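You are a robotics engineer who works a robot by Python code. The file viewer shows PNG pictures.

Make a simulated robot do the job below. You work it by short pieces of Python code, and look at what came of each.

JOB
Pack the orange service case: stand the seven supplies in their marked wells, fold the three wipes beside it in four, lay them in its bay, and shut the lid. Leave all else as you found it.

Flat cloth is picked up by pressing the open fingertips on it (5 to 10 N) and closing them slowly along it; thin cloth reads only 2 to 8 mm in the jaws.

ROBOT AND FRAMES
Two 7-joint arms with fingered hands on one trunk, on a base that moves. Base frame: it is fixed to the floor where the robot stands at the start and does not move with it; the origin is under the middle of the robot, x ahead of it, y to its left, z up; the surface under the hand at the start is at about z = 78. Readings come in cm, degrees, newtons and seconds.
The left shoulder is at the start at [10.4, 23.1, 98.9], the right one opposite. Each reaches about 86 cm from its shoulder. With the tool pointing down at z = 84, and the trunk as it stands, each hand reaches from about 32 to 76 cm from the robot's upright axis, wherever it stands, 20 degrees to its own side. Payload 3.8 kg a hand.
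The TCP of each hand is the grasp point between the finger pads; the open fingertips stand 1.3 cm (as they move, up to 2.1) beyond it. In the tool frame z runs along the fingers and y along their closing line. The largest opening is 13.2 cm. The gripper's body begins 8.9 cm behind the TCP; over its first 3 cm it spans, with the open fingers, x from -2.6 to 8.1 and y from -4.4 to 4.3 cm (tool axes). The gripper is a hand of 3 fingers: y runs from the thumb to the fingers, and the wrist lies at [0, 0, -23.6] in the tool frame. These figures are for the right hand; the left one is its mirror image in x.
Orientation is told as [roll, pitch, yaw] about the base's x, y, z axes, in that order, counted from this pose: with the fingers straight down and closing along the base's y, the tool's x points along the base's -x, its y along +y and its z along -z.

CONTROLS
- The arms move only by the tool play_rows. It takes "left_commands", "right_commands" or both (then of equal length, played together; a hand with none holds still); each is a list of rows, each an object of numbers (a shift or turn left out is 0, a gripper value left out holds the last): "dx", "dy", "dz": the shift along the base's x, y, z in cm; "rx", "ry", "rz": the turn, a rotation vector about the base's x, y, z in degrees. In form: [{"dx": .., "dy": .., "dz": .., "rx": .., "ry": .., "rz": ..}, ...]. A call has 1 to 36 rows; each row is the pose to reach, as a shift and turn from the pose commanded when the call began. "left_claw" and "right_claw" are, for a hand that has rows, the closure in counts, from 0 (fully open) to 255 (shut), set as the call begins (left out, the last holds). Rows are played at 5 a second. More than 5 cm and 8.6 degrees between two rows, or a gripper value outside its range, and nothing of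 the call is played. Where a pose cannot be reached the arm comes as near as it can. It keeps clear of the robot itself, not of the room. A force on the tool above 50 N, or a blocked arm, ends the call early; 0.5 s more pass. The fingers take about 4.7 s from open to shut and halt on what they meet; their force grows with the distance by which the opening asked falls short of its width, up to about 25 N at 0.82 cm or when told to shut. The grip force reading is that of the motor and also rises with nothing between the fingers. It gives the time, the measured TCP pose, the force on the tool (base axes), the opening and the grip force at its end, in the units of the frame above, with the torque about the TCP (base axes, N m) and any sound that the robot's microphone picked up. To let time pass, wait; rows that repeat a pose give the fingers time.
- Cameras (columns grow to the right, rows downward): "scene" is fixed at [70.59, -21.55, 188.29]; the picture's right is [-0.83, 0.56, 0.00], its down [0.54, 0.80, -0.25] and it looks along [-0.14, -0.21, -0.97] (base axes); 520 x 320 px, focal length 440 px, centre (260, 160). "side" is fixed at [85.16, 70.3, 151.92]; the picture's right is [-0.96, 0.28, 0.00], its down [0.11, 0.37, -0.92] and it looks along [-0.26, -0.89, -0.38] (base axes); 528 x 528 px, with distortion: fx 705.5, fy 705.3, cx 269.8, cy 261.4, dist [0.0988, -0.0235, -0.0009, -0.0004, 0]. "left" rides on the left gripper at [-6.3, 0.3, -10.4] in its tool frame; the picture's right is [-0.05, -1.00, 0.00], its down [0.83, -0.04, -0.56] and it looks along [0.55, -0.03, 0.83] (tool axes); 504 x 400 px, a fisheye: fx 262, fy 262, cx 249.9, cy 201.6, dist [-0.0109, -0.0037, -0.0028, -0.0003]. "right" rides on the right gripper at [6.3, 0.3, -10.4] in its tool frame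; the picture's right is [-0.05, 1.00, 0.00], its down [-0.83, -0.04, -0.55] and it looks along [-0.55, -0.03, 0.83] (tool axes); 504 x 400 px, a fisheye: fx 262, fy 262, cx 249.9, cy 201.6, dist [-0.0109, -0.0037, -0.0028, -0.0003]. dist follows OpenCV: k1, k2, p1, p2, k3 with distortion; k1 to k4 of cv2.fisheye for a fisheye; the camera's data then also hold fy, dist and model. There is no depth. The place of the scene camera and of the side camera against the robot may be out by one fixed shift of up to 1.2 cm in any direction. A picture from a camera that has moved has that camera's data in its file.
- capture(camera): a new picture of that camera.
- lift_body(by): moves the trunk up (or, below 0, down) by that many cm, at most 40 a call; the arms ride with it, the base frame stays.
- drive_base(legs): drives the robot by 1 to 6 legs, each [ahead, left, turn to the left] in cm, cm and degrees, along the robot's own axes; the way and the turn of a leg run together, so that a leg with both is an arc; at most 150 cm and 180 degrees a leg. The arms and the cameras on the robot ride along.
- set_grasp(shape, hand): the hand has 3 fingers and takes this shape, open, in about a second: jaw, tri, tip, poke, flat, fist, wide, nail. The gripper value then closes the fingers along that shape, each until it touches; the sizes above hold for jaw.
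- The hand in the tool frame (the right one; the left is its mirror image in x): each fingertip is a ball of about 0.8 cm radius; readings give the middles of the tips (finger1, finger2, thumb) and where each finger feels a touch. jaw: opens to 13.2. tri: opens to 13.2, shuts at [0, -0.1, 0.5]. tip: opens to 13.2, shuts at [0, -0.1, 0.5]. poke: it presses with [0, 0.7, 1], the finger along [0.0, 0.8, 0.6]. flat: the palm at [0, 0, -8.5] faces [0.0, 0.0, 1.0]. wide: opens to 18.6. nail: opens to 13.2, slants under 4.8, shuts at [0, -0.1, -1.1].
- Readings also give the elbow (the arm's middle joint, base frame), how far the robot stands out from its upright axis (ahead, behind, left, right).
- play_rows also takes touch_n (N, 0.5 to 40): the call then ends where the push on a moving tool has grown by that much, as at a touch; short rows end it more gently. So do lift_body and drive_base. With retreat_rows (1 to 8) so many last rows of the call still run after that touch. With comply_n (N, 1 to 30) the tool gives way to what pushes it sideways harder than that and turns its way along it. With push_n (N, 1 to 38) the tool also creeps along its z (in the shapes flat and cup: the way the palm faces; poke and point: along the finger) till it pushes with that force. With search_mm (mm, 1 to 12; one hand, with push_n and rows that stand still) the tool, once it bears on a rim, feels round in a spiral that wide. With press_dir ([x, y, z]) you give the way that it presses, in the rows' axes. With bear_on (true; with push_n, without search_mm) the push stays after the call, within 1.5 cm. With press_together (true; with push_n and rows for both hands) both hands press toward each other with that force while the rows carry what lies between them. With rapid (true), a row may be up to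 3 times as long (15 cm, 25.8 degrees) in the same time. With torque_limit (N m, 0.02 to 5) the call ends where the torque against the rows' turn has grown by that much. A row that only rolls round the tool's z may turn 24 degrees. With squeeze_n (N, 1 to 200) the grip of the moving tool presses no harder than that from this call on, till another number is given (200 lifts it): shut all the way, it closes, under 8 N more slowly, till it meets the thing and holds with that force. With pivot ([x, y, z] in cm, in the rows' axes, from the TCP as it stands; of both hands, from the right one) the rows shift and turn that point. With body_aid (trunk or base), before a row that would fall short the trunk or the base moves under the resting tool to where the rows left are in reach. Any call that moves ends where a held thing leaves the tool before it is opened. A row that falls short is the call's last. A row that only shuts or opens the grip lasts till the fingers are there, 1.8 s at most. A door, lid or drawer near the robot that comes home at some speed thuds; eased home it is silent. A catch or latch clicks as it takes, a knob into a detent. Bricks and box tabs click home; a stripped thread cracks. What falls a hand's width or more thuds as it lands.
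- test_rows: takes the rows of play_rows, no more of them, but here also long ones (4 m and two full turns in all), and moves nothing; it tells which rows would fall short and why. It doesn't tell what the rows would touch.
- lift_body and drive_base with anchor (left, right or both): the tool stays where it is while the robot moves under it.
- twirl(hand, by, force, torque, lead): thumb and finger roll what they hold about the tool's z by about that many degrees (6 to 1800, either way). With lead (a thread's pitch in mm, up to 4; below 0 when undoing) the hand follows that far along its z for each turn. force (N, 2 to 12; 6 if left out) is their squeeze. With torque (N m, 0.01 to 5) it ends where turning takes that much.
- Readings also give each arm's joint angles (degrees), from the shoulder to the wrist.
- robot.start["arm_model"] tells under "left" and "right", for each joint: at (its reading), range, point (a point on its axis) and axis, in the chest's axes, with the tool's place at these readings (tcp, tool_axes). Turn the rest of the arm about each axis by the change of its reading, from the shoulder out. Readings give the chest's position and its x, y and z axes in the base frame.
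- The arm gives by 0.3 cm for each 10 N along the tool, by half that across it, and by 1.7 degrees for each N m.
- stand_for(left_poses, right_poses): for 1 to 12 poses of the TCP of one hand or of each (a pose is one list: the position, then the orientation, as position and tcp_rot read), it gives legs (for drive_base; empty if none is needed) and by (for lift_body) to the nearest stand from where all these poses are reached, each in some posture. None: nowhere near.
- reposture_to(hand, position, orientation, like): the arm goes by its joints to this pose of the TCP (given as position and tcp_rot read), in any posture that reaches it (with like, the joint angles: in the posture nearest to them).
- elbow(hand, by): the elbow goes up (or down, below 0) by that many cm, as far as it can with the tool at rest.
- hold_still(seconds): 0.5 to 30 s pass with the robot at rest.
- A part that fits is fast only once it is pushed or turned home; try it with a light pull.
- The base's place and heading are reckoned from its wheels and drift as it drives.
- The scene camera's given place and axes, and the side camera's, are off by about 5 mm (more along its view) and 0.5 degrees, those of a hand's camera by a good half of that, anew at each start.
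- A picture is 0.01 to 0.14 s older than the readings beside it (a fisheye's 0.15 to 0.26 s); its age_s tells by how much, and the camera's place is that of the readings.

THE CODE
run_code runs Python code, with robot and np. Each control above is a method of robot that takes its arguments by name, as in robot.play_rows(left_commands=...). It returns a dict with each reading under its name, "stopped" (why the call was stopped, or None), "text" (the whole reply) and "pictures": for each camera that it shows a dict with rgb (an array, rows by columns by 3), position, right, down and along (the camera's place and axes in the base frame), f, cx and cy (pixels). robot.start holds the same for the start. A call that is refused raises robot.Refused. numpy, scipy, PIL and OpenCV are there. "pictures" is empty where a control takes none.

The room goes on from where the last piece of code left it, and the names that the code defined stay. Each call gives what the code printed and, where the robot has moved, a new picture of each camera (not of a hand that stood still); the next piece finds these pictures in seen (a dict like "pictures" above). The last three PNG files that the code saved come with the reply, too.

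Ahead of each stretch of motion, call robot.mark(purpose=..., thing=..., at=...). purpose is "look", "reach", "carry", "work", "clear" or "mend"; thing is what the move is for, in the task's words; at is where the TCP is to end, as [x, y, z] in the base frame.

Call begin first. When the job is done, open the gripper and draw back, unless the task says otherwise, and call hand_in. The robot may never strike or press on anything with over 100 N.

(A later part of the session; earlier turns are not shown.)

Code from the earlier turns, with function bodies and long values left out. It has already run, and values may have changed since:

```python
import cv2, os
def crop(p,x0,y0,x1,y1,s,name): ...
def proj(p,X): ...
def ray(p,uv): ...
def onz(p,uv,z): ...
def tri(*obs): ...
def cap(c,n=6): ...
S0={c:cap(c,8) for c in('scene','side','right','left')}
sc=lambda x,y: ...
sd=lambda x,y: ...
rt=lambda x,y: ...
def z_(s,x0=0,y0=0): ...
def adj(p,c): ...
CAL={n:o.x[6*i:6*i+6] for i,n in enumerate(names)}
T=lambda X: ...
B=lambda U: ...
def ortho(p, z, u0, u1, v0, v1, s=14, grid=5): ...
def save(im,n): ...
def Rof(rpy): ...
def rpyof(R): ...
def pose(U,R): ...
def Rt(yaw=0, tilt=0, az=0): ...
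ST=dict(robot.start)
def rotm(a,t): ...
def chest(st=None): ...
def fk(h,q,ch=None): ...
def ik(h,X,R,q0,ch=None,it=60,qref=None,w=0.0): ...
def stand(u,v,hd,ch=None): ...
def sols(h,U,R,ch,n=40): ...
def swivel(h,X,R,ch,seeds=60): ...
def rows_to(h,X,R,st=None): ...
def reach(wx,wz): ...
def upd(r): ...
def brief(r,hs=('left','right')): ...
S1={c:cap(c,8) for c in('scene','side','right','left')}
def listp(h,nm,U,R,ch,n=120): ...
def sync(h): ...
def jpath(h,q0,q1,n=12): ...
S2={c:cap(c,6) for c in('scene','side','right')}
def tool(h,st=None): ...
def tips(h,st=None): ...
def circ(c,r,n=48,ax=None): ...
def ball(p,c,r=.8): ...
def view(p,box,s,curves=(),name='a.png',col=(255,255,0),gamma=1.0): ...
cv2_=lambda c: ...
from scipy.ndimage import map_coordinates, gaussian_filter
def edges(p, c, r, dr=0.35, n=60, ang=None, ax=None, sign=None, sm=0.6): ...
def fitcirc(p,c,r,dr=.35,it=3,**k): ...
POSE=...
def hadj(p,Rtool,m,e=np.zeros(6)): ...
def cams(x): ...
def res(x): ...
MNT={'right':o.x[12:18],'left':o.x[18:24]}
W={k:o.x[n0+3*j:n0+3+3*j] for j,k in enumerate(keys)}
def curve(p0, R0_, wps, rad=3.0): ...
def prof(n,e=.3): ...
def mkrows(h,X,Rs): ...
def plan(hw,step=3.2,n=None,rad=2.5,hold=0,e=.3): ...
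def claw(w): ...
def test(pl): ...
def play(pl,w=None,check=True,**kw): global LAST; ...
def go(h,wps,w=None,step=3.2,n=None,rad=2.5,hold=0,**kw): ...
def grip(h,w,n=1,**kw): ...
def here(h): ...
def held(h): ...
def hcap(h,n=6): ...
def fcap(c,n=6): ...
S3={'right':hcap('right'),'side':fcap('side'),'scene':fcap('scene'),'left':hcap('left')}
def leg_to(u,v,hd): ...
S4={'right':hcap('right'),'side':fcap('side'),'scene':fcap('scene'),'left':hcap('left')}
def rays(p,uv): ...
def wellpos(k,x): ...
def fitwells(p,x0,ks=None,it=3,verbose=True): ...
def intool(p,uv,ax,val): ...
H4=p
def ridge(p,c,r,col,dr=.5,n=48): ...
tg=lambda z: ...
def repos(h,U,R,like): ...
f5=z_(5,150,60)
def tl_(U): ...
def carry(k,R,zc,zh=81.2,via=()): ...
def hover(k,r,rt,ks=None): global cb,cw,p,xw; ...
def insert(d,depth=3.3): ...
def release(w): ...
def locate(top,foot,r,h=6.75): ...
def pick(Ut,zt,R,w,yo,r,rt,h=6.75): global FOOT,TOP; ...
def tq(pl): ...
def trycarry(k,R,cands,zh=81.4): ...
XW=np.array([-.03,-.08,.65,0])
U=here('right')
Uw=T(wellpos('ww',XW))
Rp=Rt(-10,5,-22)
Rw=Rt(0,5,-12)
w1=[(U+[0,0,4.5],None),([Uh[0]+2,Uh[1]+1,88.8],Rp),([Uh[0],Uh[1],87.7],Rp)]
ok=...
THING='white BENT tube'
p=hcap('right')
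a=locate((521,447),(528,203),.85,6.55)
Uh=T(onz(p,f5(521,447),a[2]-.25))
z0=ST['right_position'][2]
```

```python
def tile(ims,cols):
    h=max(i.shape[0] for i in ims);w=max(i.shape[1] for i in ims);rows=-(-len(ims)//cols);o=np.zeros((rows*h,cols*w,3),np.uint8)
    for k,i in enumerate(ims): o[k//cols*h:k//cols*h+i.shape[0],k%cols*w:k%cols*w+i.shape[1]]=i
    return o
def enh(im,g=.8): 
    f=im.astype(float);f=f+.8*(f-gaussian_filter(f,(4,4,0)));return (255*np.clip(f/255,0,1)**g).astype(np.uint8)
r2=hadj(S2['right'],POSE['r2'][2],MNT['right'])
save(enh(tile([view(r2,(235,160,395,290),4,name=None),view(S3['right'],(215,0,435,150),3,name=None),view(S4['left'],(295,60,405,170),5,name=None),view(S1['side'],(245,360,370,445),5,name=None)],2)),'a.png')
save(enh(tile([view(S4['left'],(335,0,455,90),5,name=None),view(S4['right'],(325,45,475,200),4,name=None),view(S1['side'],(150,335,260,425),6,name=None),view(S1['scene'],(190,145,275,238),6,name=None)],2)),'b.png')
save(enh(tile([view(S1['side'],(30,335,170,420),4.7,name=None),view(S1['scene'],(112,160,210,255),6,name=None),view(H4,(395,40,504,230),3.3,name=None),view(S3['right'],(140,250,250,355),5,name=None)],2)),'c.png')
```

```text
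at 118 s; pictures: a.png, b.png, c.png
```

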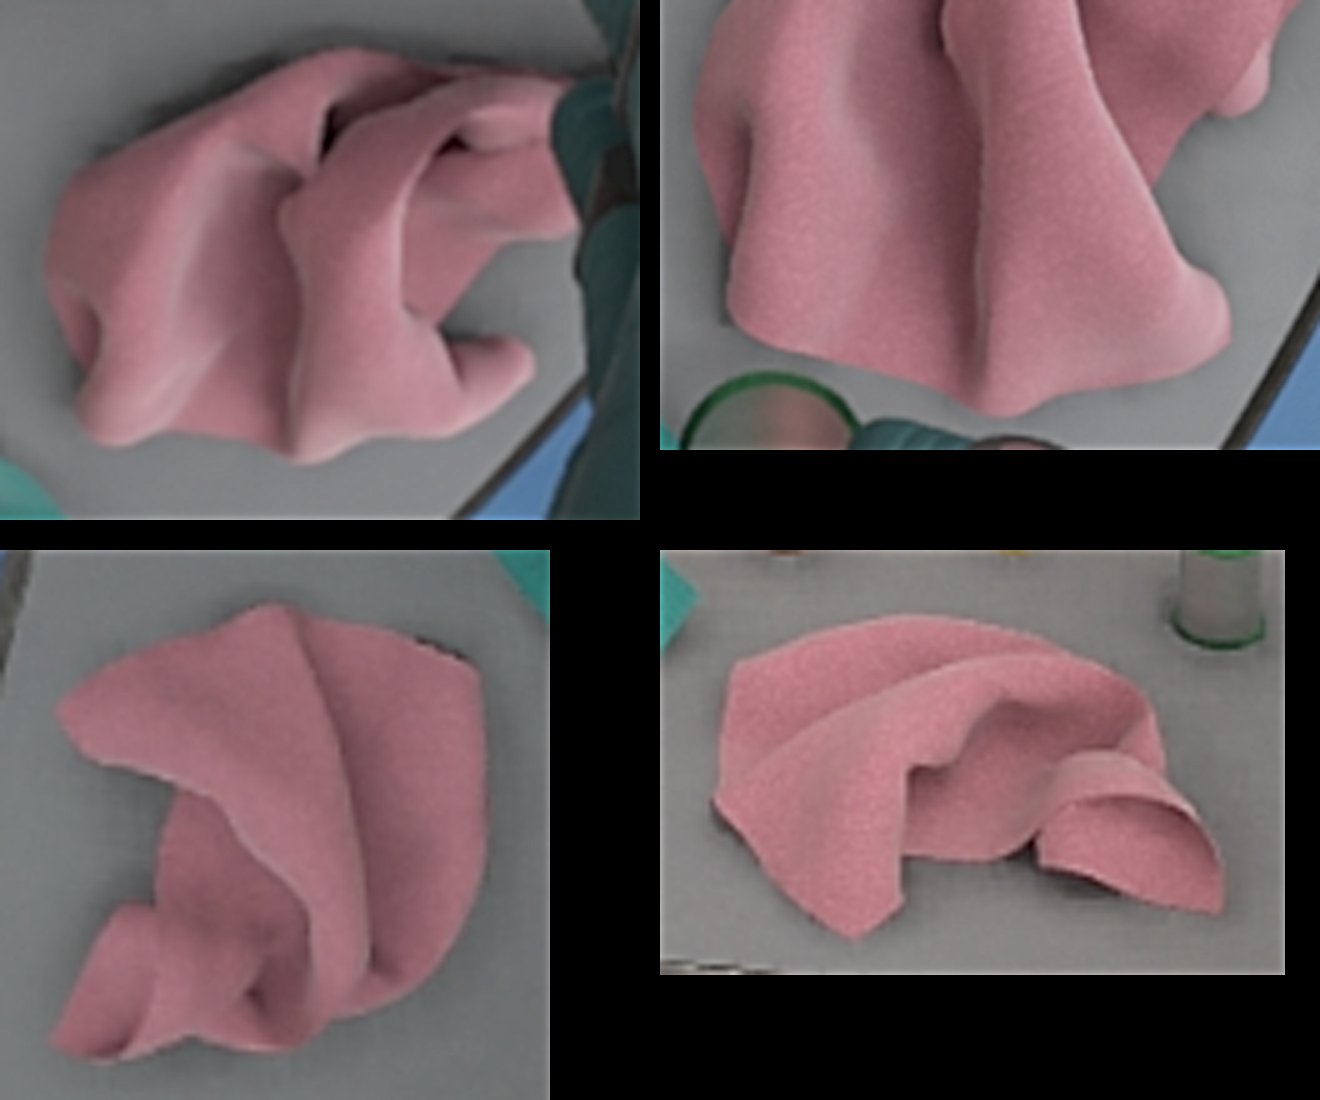

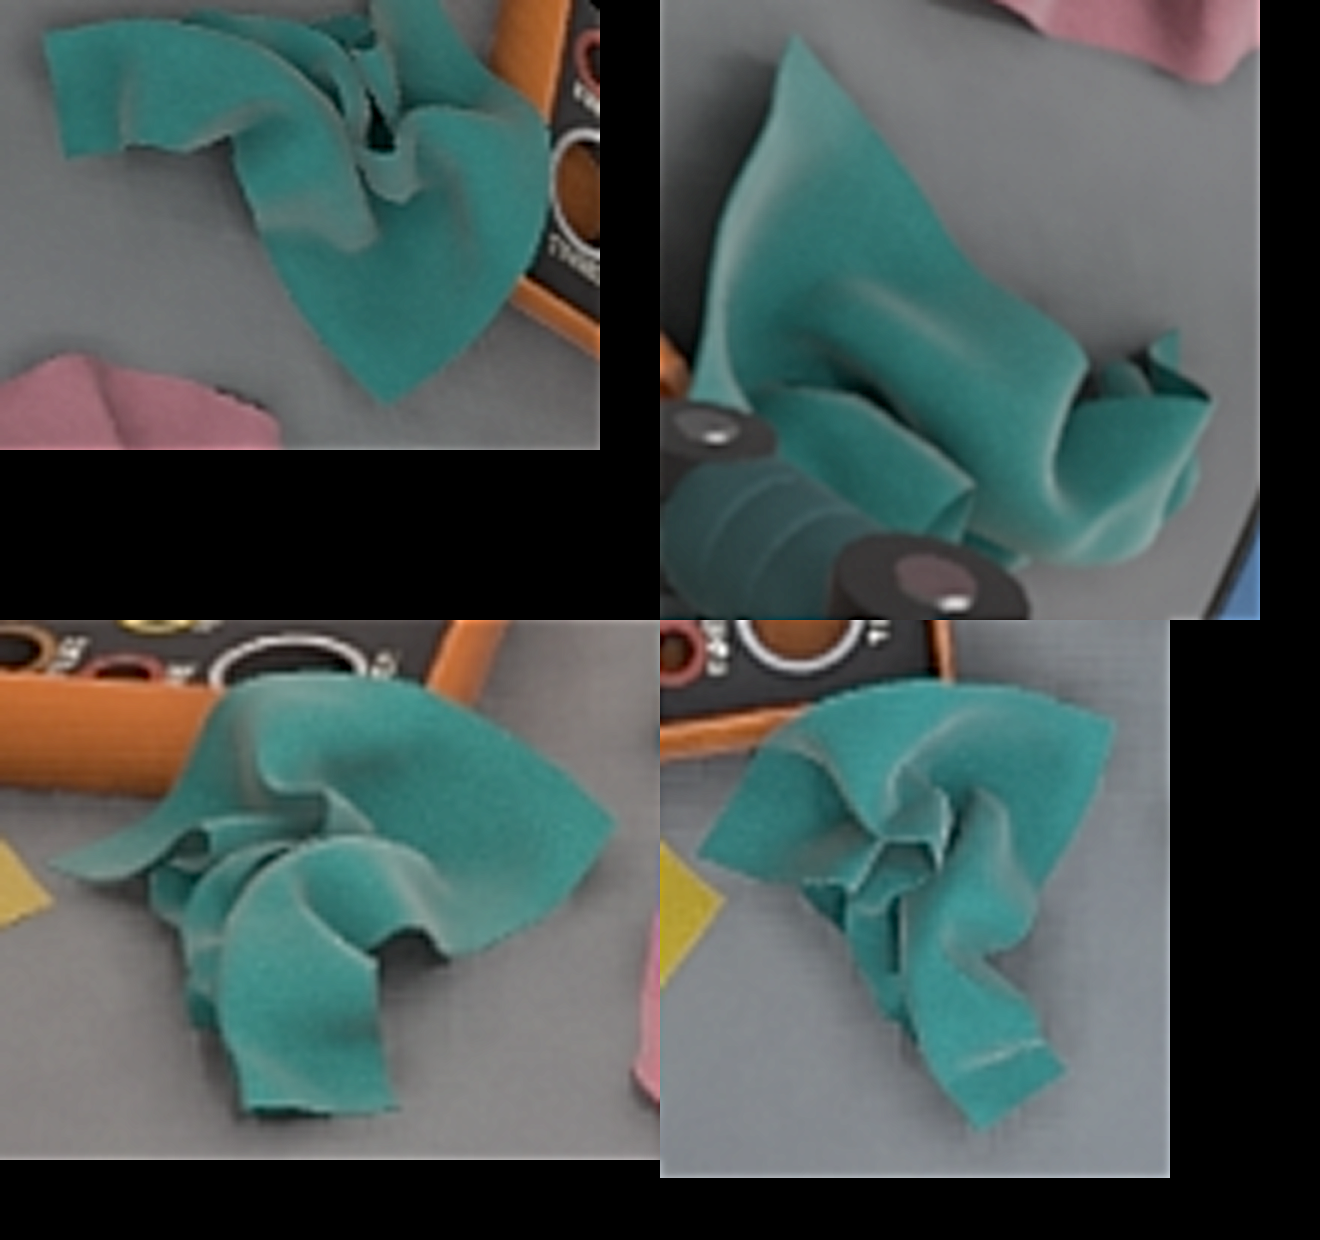

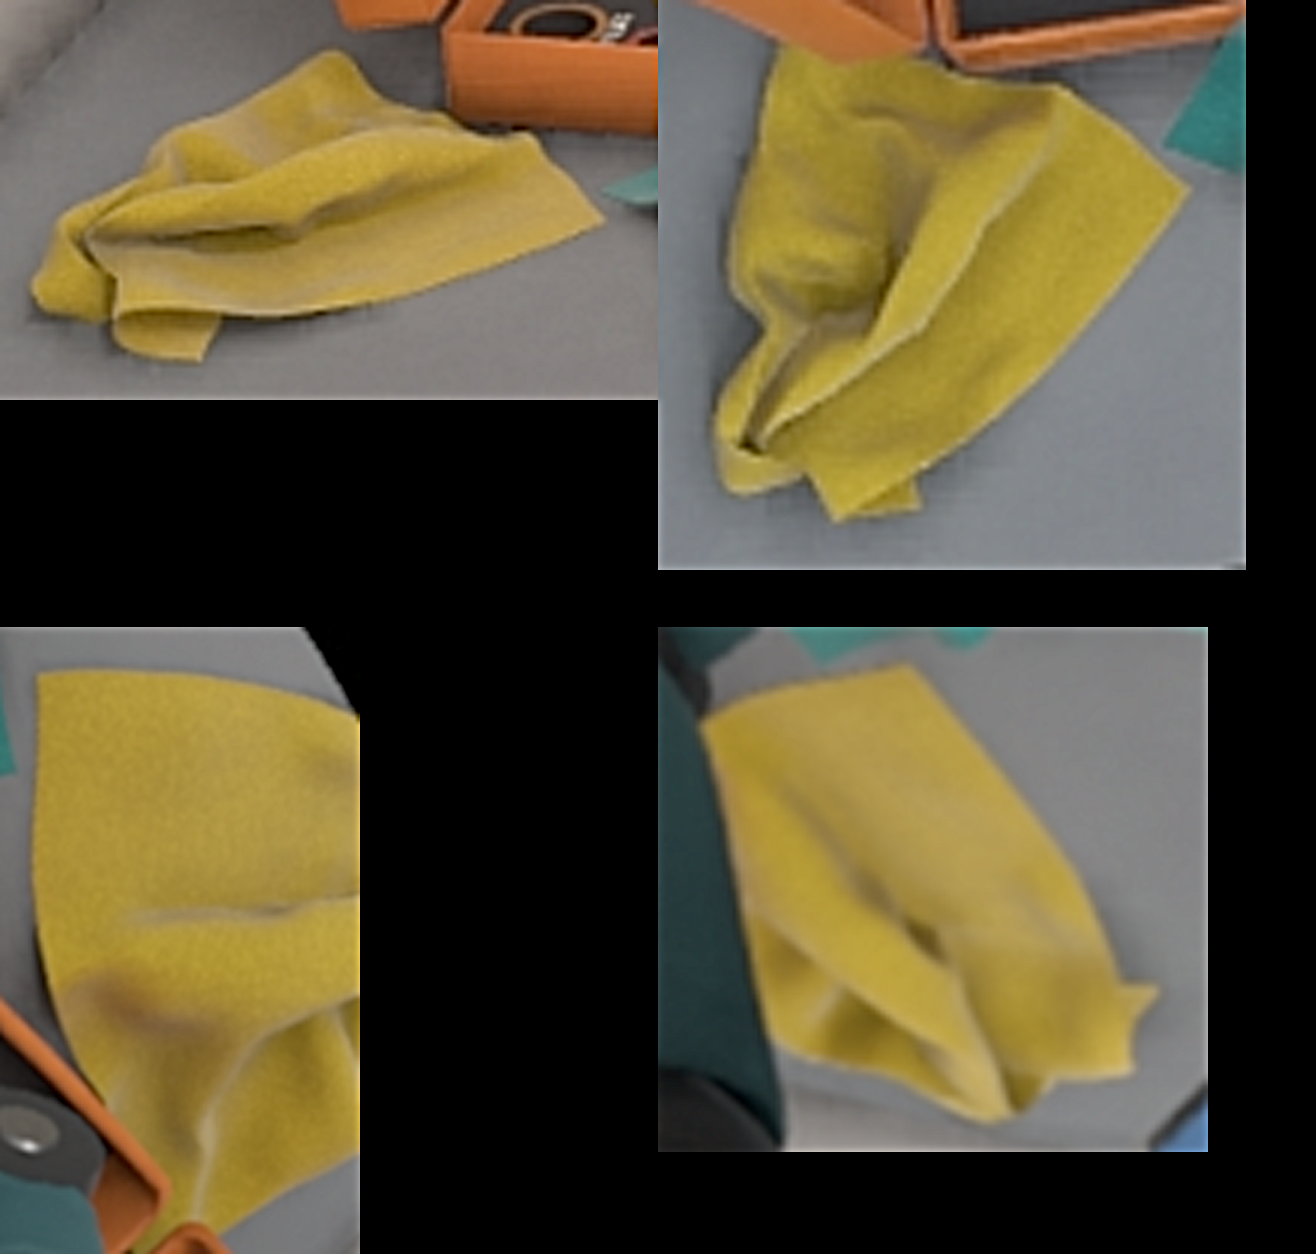

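```python
sideC=adj(S1['side'],CAL['side']);sceneC=adj(S1['scene'],CAL['scene']);l1=hadj(S1['left'],POSE['l1'][2],MNT['left']);l0=hadj(S0['left'],POSE['l0'][2],MNT['left']);r0=hadj(S0['right'],POSE['r0'][2],MNT['right'])
def gview(p,box,s,curves=(),g=.8,step=10):
    im=enh(view(p,box,s,curves,None),g).copy();x0,y0,x1,y1=box
    for x in range(-(-x0//step)*step,x1,step):
        X=int((x-x0+.5)*s);cv2.line(im,(X,0),(X,8),(255,255,0),1);cv2.putText(im,str(x),(X-12,20),0,.38,(255,255,0),1)
    for y in range(-(-y0//step)*step,y1,step):
        Y=int((y-y0+.5)*s);cv2.line(im,(0,Y),(8,Y),(255,255,0),1);cv2.putText(im,str(y),(10,Y+4),0,.38,(255,255,0),1)
    return im
save(tile([gview(sideC,(310,390,365,440),12),gview(sceneC,(318,175,362,220),13),gview(l0,(385,85,440,145),10),gview(r0,(320,150,372,200),12)],2),'a.png')
save(ortho(sceneC,79,42,68,-18,4,40,2),'b.png')
```

```text
at 118 s; pictures: a.png, b.png
```

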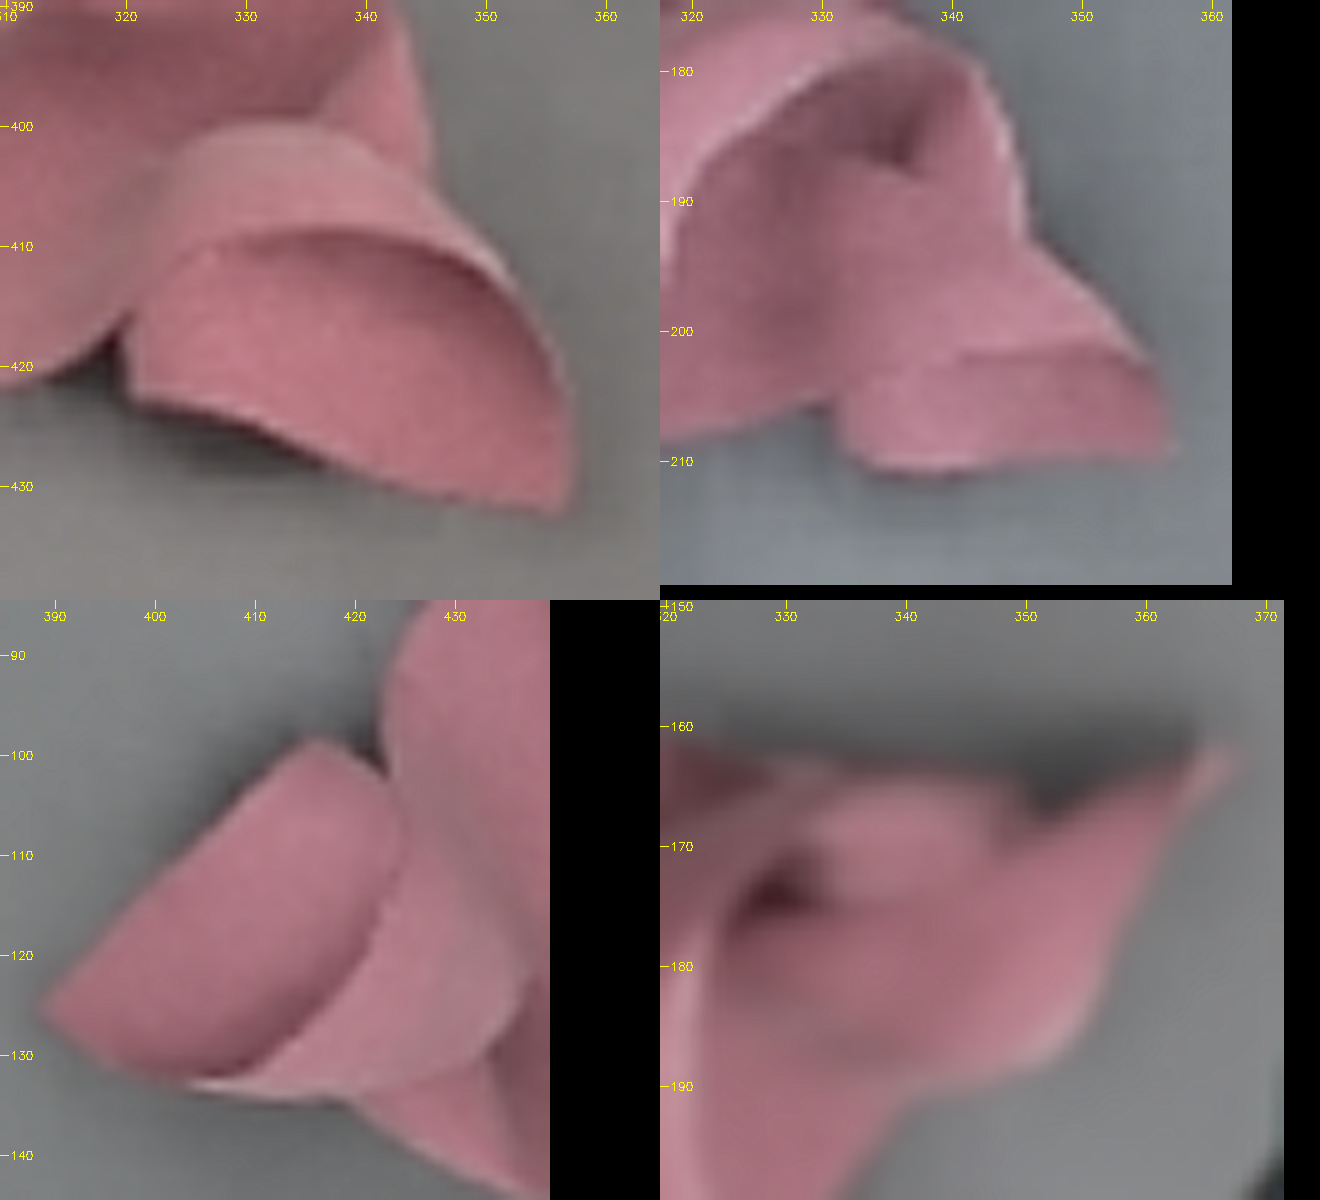

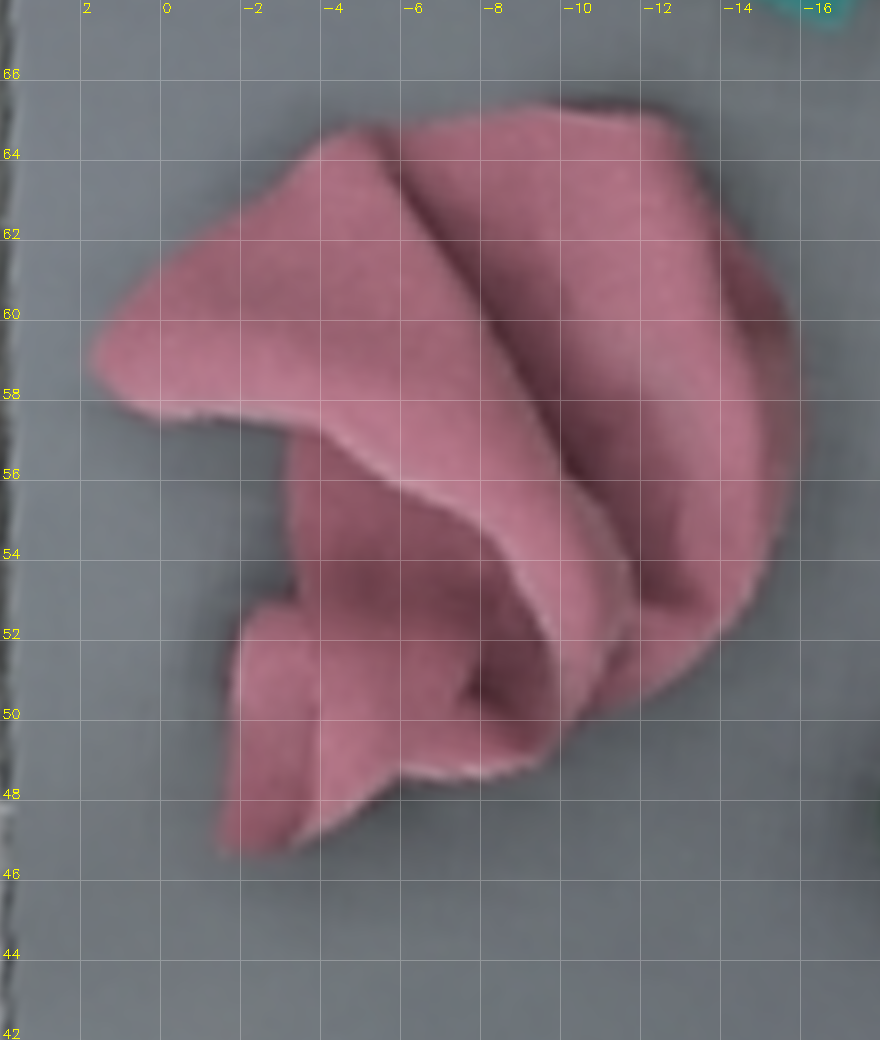

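```python
U=here('right')
wl=[([52,2,96],Rt(90)),([48.2,-2.7,86],Rt(135))]
wr=[(U+[0,0,5],None),([72,-32,94],Rt(30,8,20)),([60,-30,96],Rt(80,15,70))]
pl=plan({'left':wl,'right':wr},n=24);print(test(pl))
release(2.6)
robot.mark(purpose='reach',thing='pink wipe',at=[float(x) for x in B([48.2,-2.7,79.2])])
r=brief(robot.set_grasp(shape='tri',hand='left'),['left']);print(r['left_fingertips'])
pl=plan({'left':wl,'right':wr},n=24);play(pl,w={'left':4.0});print(ST['left_fingertips'])
p=hcap('left');L1=p
view(p,(120,20,400,280),4,[ball(p,t) for t in tips('left')]+[W['pinkc'][None],B([48.2,-2.7,78.5])[None]],'a.png')
```

```text
True
t 119.4 stopped: None {}
  right U [ 85.45 -32.67  84.84] rpyT [-0.8 -4.7 -0.1] F [0.  0.  0.2] w 2.54 g 0.0 q [  91   64  -41   48 -109   95   98] elb [ 54. -34. 104.]
t 120.3 stopped: None {}
  left U [ 58.61  11.26 112.07] rpyT [0.  0.1 7.5] F [-0.1 -0.   0.2] w 13.19 g 0.1 q [138  40 -60  83 -67 114  -8] elb [ 49.  36. 122.]
[[-1.21, 7.43, 0.5], [1.24, 7.4, 0.48], [-0.06, -7.45, 0.44]]
t 125.4 stopped: None {}
  left U [48.18 -2.67 86.04] rpyT [ -0.1  -0.2 134.8] F [0.  0.  0.2] w 4.04 g 0.2 q [147  20 -99 104 -65  62 142] elb [ 49.  24. 123.]
  right U [ 59.97 -29.95  96.04] rpyT [ -2.7 -15.   80.1] F [0.2 0.2 0. ] w 2.57 g 0.0 q [ 63 129 -40 113 -47  68  28] elb [ 29. -44. 123.]
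[[-1.13, 2.75, 0.54], [1.19, 2.81, 0.44], [-0.04, -2.95, 0.39]]
at 125 s; pictures: scene, right, left, side, a.png
```

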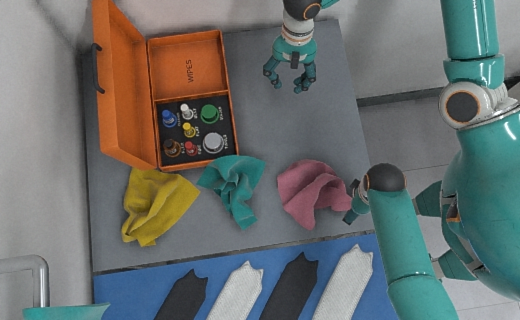

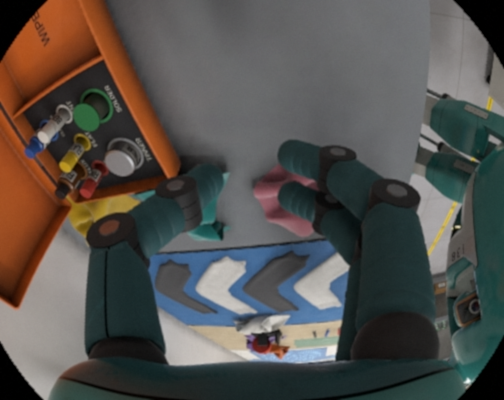

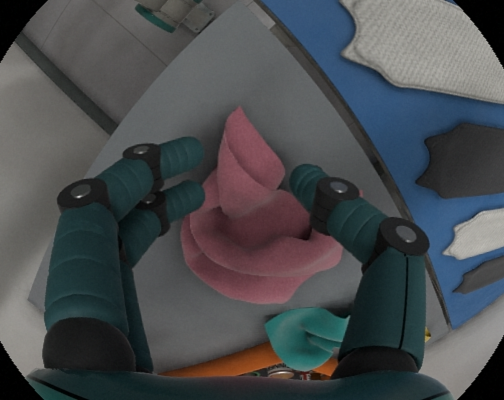

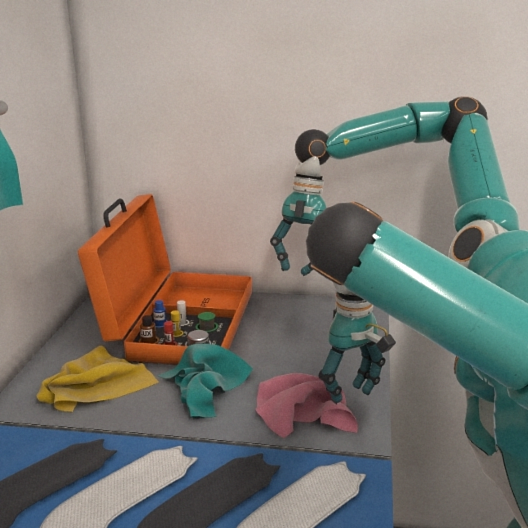

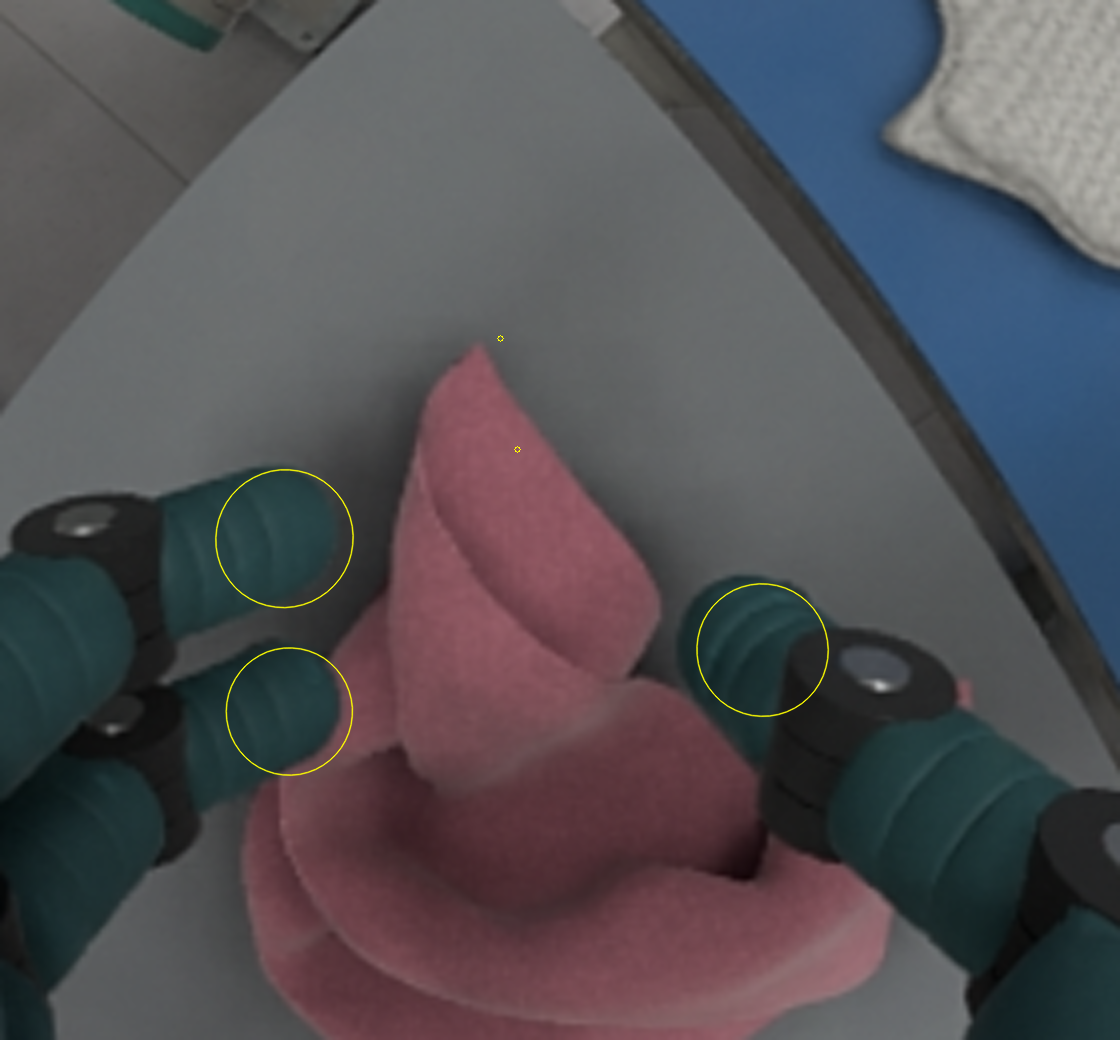

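```python
MNT['left']=MNT['left']+[0,-.165,0,0,0,0]
r=go('left',[([48.0,-2.95,81.5],None),([48.0,-2.95,78.4],None)],n=9,rad=.5,touch_n=3)
print(ST['left_fingertips'],r.get('left_touch'))
L2=hcap('left');save(gview(L2,(150,80,360,260),5),'a.png')
```

```text
t 129.0 stopped: stopped in row 9 (left hand): the force on the tool changed by as much as was asked; the commanded pose now lies on the row's line, as far along as the tool got {}
  left U [47.98 -2.98 79.35] rpyT [ -0.1  -0.1 134.7] F [ 0.5 -0.3  2.2] w 3.91 g 0.1 q [ 142   14 -104  103  -72   56  146] elb [ 50.  22. 119.]
[[-1.13, 2.75, 0.54], [1.19, 2.81, 0.44], [-0.04, -2.95, 0.39]] [[-1.08, 2.72, 1.58], [1.29, 2.67, 1.52], None]
at 129 s; pictures: scene, left, side, a.png
```

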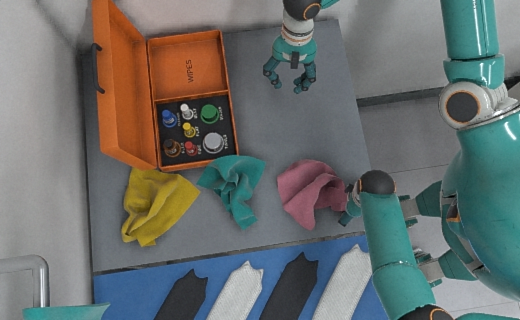

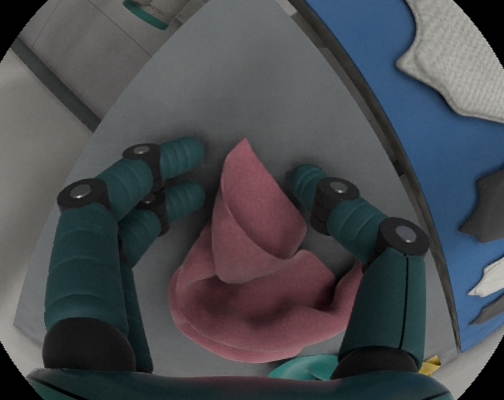

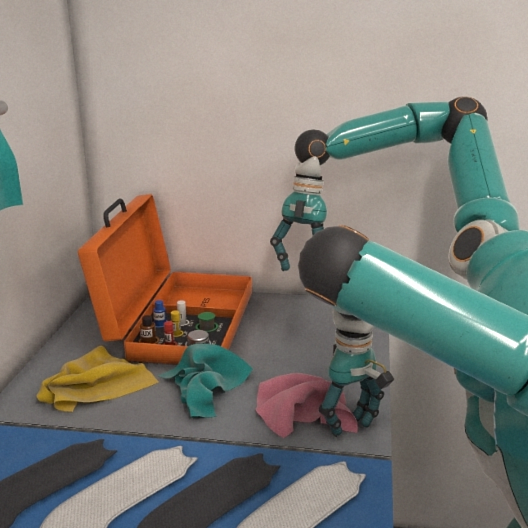

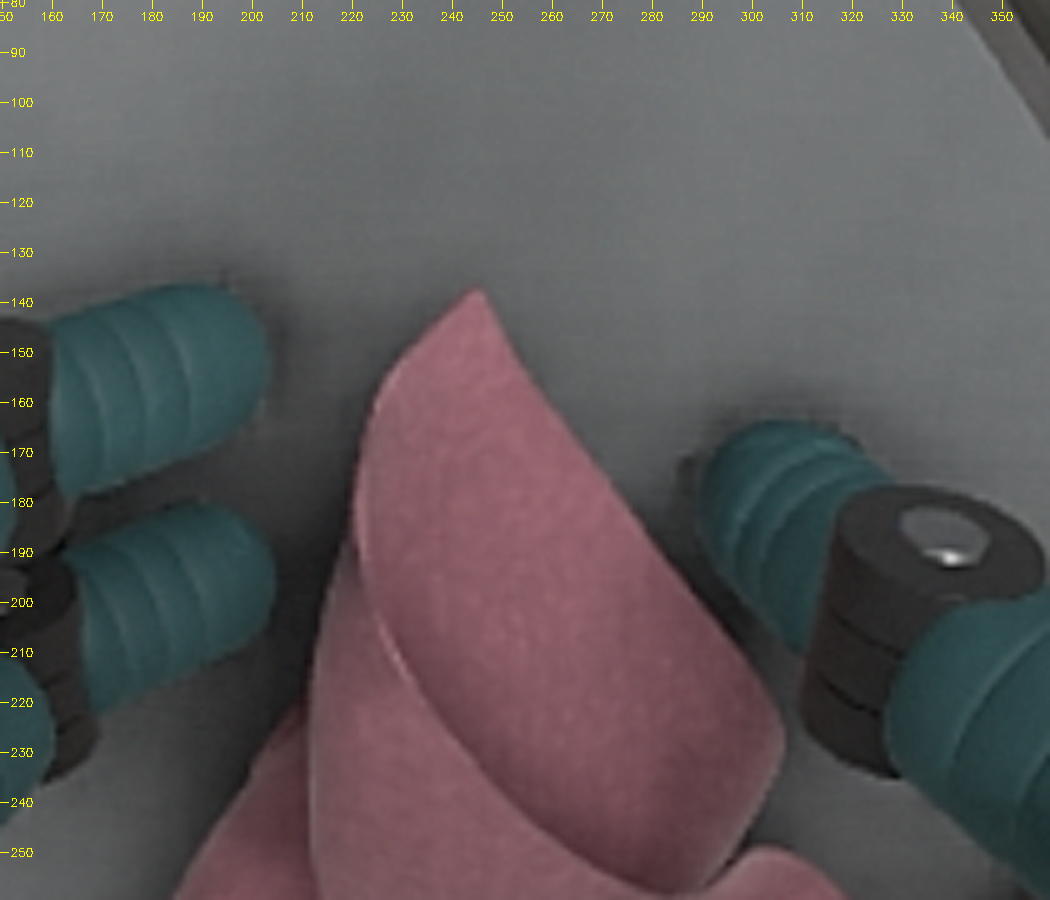

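```python
r=grip('left',0,n=10,push_n=3);print(r['text'][:900])
L3=hcap('left');save(gview(L3,(150,80,360,260),5),'a.png');save(gview(fcap('side'),(290,350,400,450),8),'b.png')
```

```text
t 133.6 stopped: None {}
  left U [48.02 -2.94 79.44] rpyT [  0.   -0.1 135.2] F [0.7 0.3 3.1] w 0.0 g 25.2 q [ 142   15 -104  103  -72   56  146] elb [ 50.  22. 119.]
time: 133.6
left_position: [42.28, -22.96, 79.44]
left_tcp_rot: [0.0, -0.1, 110.2]
left_ft_force: [0.8, 0.0, 3.1]
left_mean force: [1.02, -0.3, 3.01]
left_wrist_torque: [-0.06, -0.04, 0.01]
left_width: 0.0
left_grip_force: 25.2
left_shape: tri
left_fingertips: [[-1.26, 0.07, 0.59], [1.17, 0.42, 0.59], [0.01, -0.37, 0.52]]
left_joint angles: [141.9, 14.7, -104.4, 103.1, -72.2, 55.9, 146.2]
left_elbow: [54.81, -1.0, 119.01]
right_position: [41.71, -52.49, 96.03]
right_tcp_rot: [-2.6, -15.0, 55.0]
right_ft_force: [0.1, 0.0, 0.0]
right_mean force: [0.09, -0.03, -0.15]
right_wrist_torque: [0.0, 0.02, 0.0]
right_width: 2.57
right_grip_force: 0.1
right_shape: jaw
right_fingertips: [[1.22, 2.13, 0.48], [-1.18, 2.14, 0.52], [0.03, -2.17, 0.49]]
right_joint angles: [62.9, 128.9, -39.8, 113.2, -47.2, 68.5, 28.1]
right_elbow: [8.1, -52.4, 123.41]
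left joints allow a turn about the tool's z of: [320.
at 134 s; pictures: scene, left, side, a.png, b.png
```

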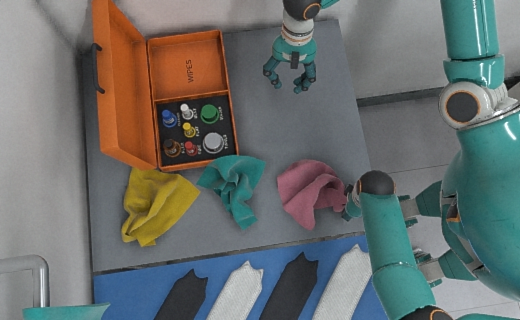

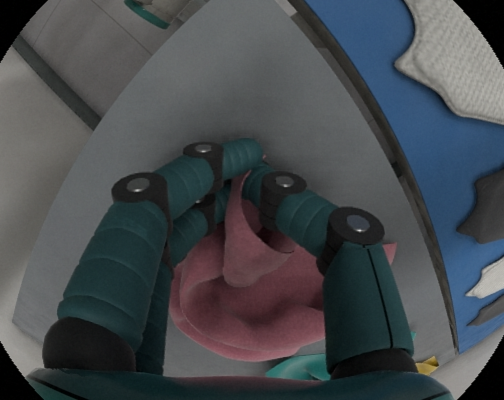

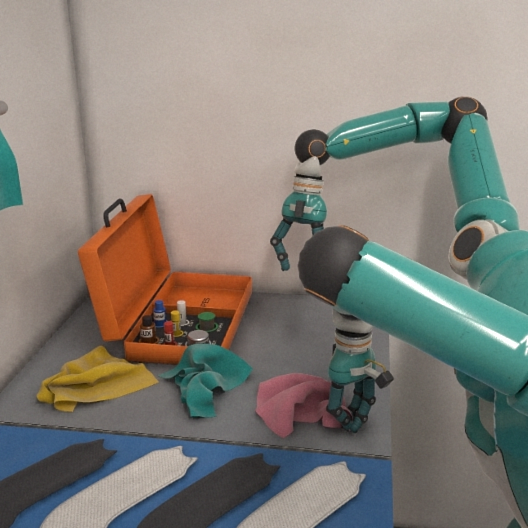

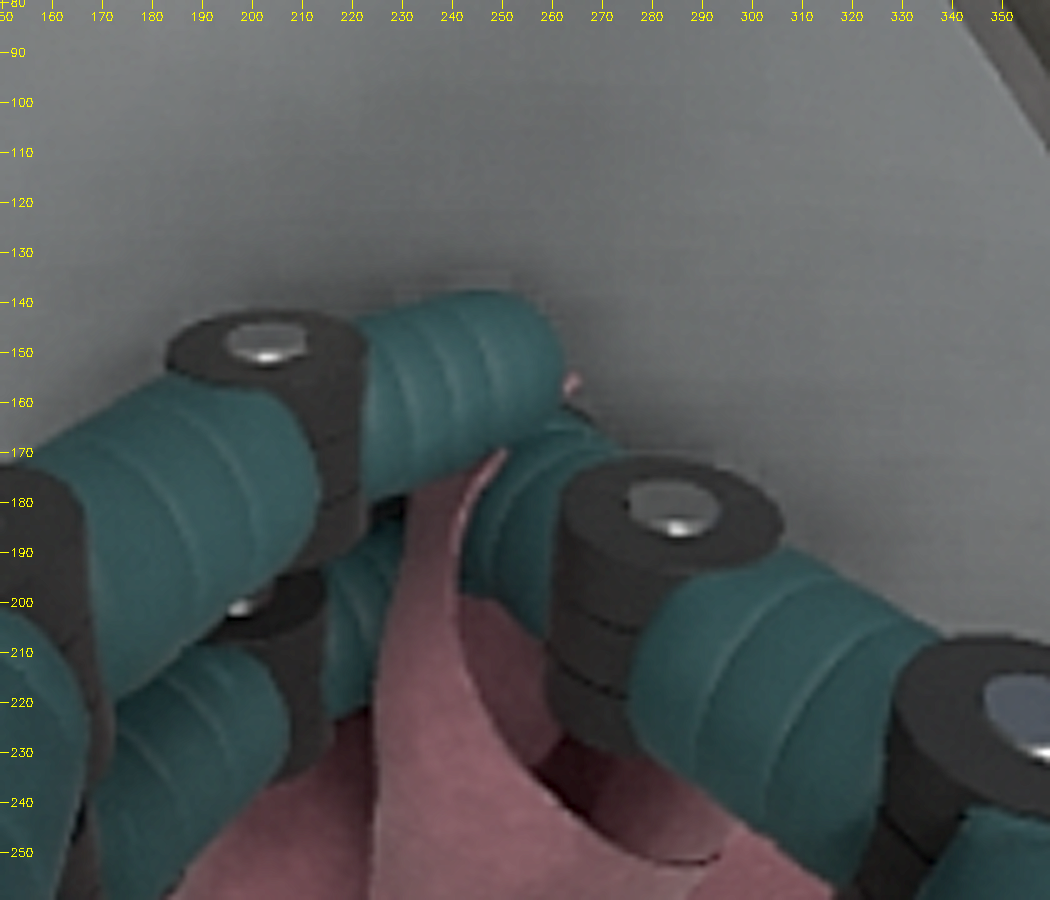

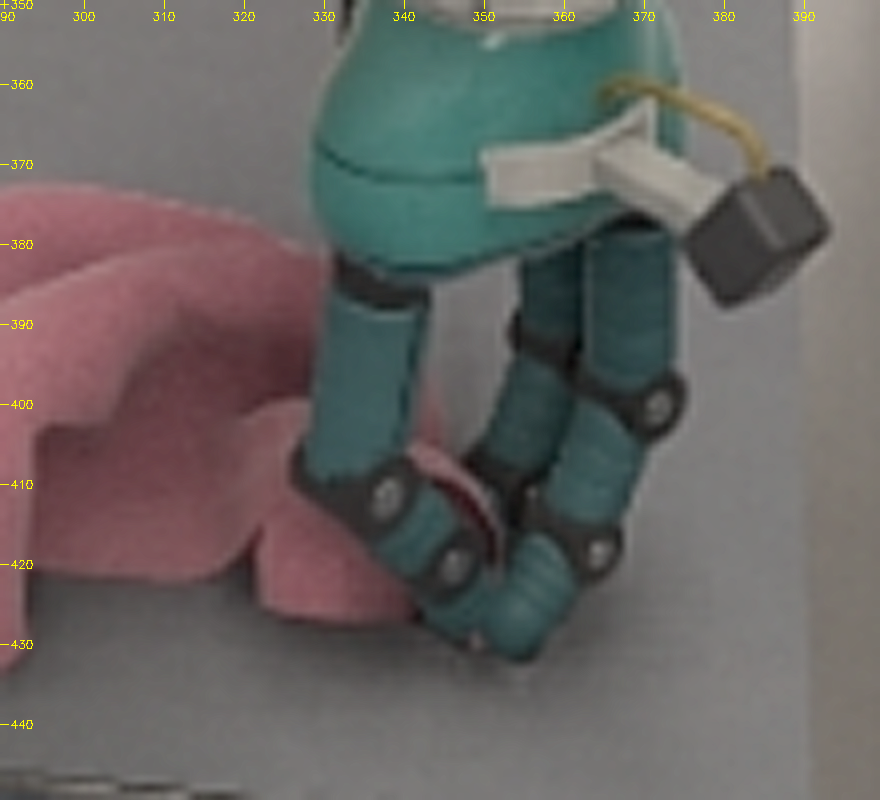

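```python
robot.mark(purpose='work',thing='pink wipe',at=[float(x) for x in B([57,-9,112])])
r=go('left',[([49.5,-4,87],Rt(128,3,-30)),([57,-9,112],Rt(90,20,-20))],step=2.4,hold=2)
def views(hs=('left','right'),n=4):
    global V
    V={'scene':fcap('scene',n),'side':fcap('side',n)}
    for h in hs: V[h]=hcap(h,n)
    return V
views();save(gview(V['side'],(200,130,420,450),3.5),'a.png')
```

```text
t 137.9 stopped: None {}
  left U [ 56.95  -8.98 111.9 ] rpyT [-18.9   6.9  88.7] F [-0.   0.1  0. ] w 0.0 g 25.2 q [157  20 -75  76 -71  89  85] elb [ 45.  23. 129.]
at 139 s; pictures: scene, left, side, a.png
```

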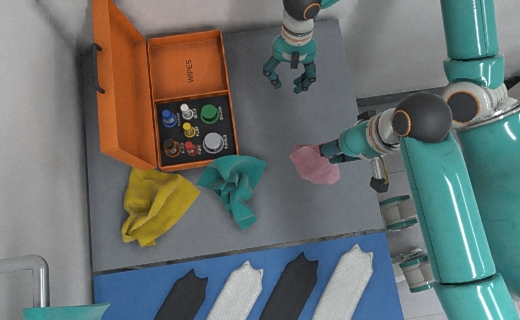

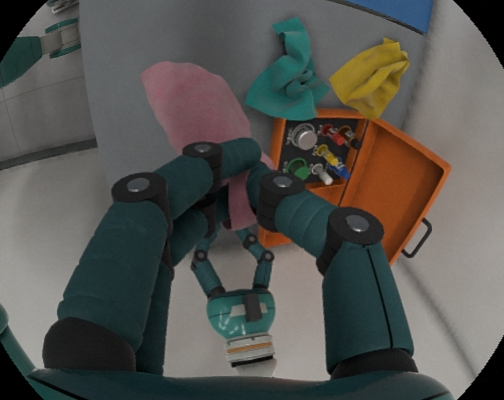

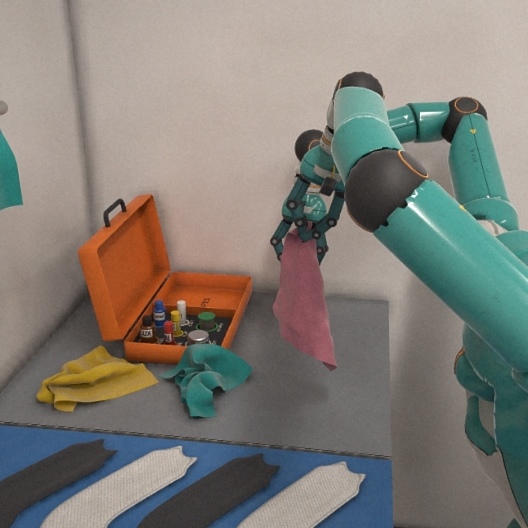

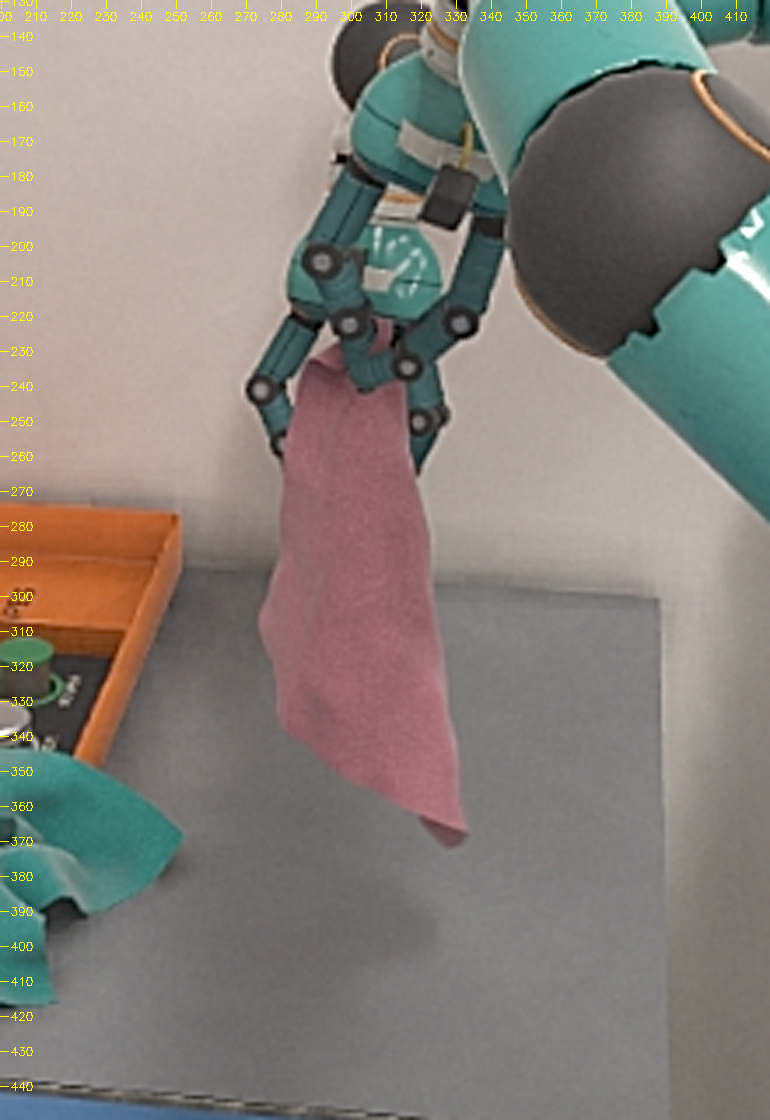

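```python
save(gview(V['right'],(140,130,420,380),4),'a.png');save(tile([gview(V['left'],(125,45,300,245),4),gview(V['scene'],(280,125,360,200),9)],2),'b.png')
print(T(V['right']['position']),T(V['left']['position']))
```

```text
[ 57.78 -38.42 104.64] [ 53.7   -1.77 120.88]
at 139 s; pictures: a.png, b.png
```

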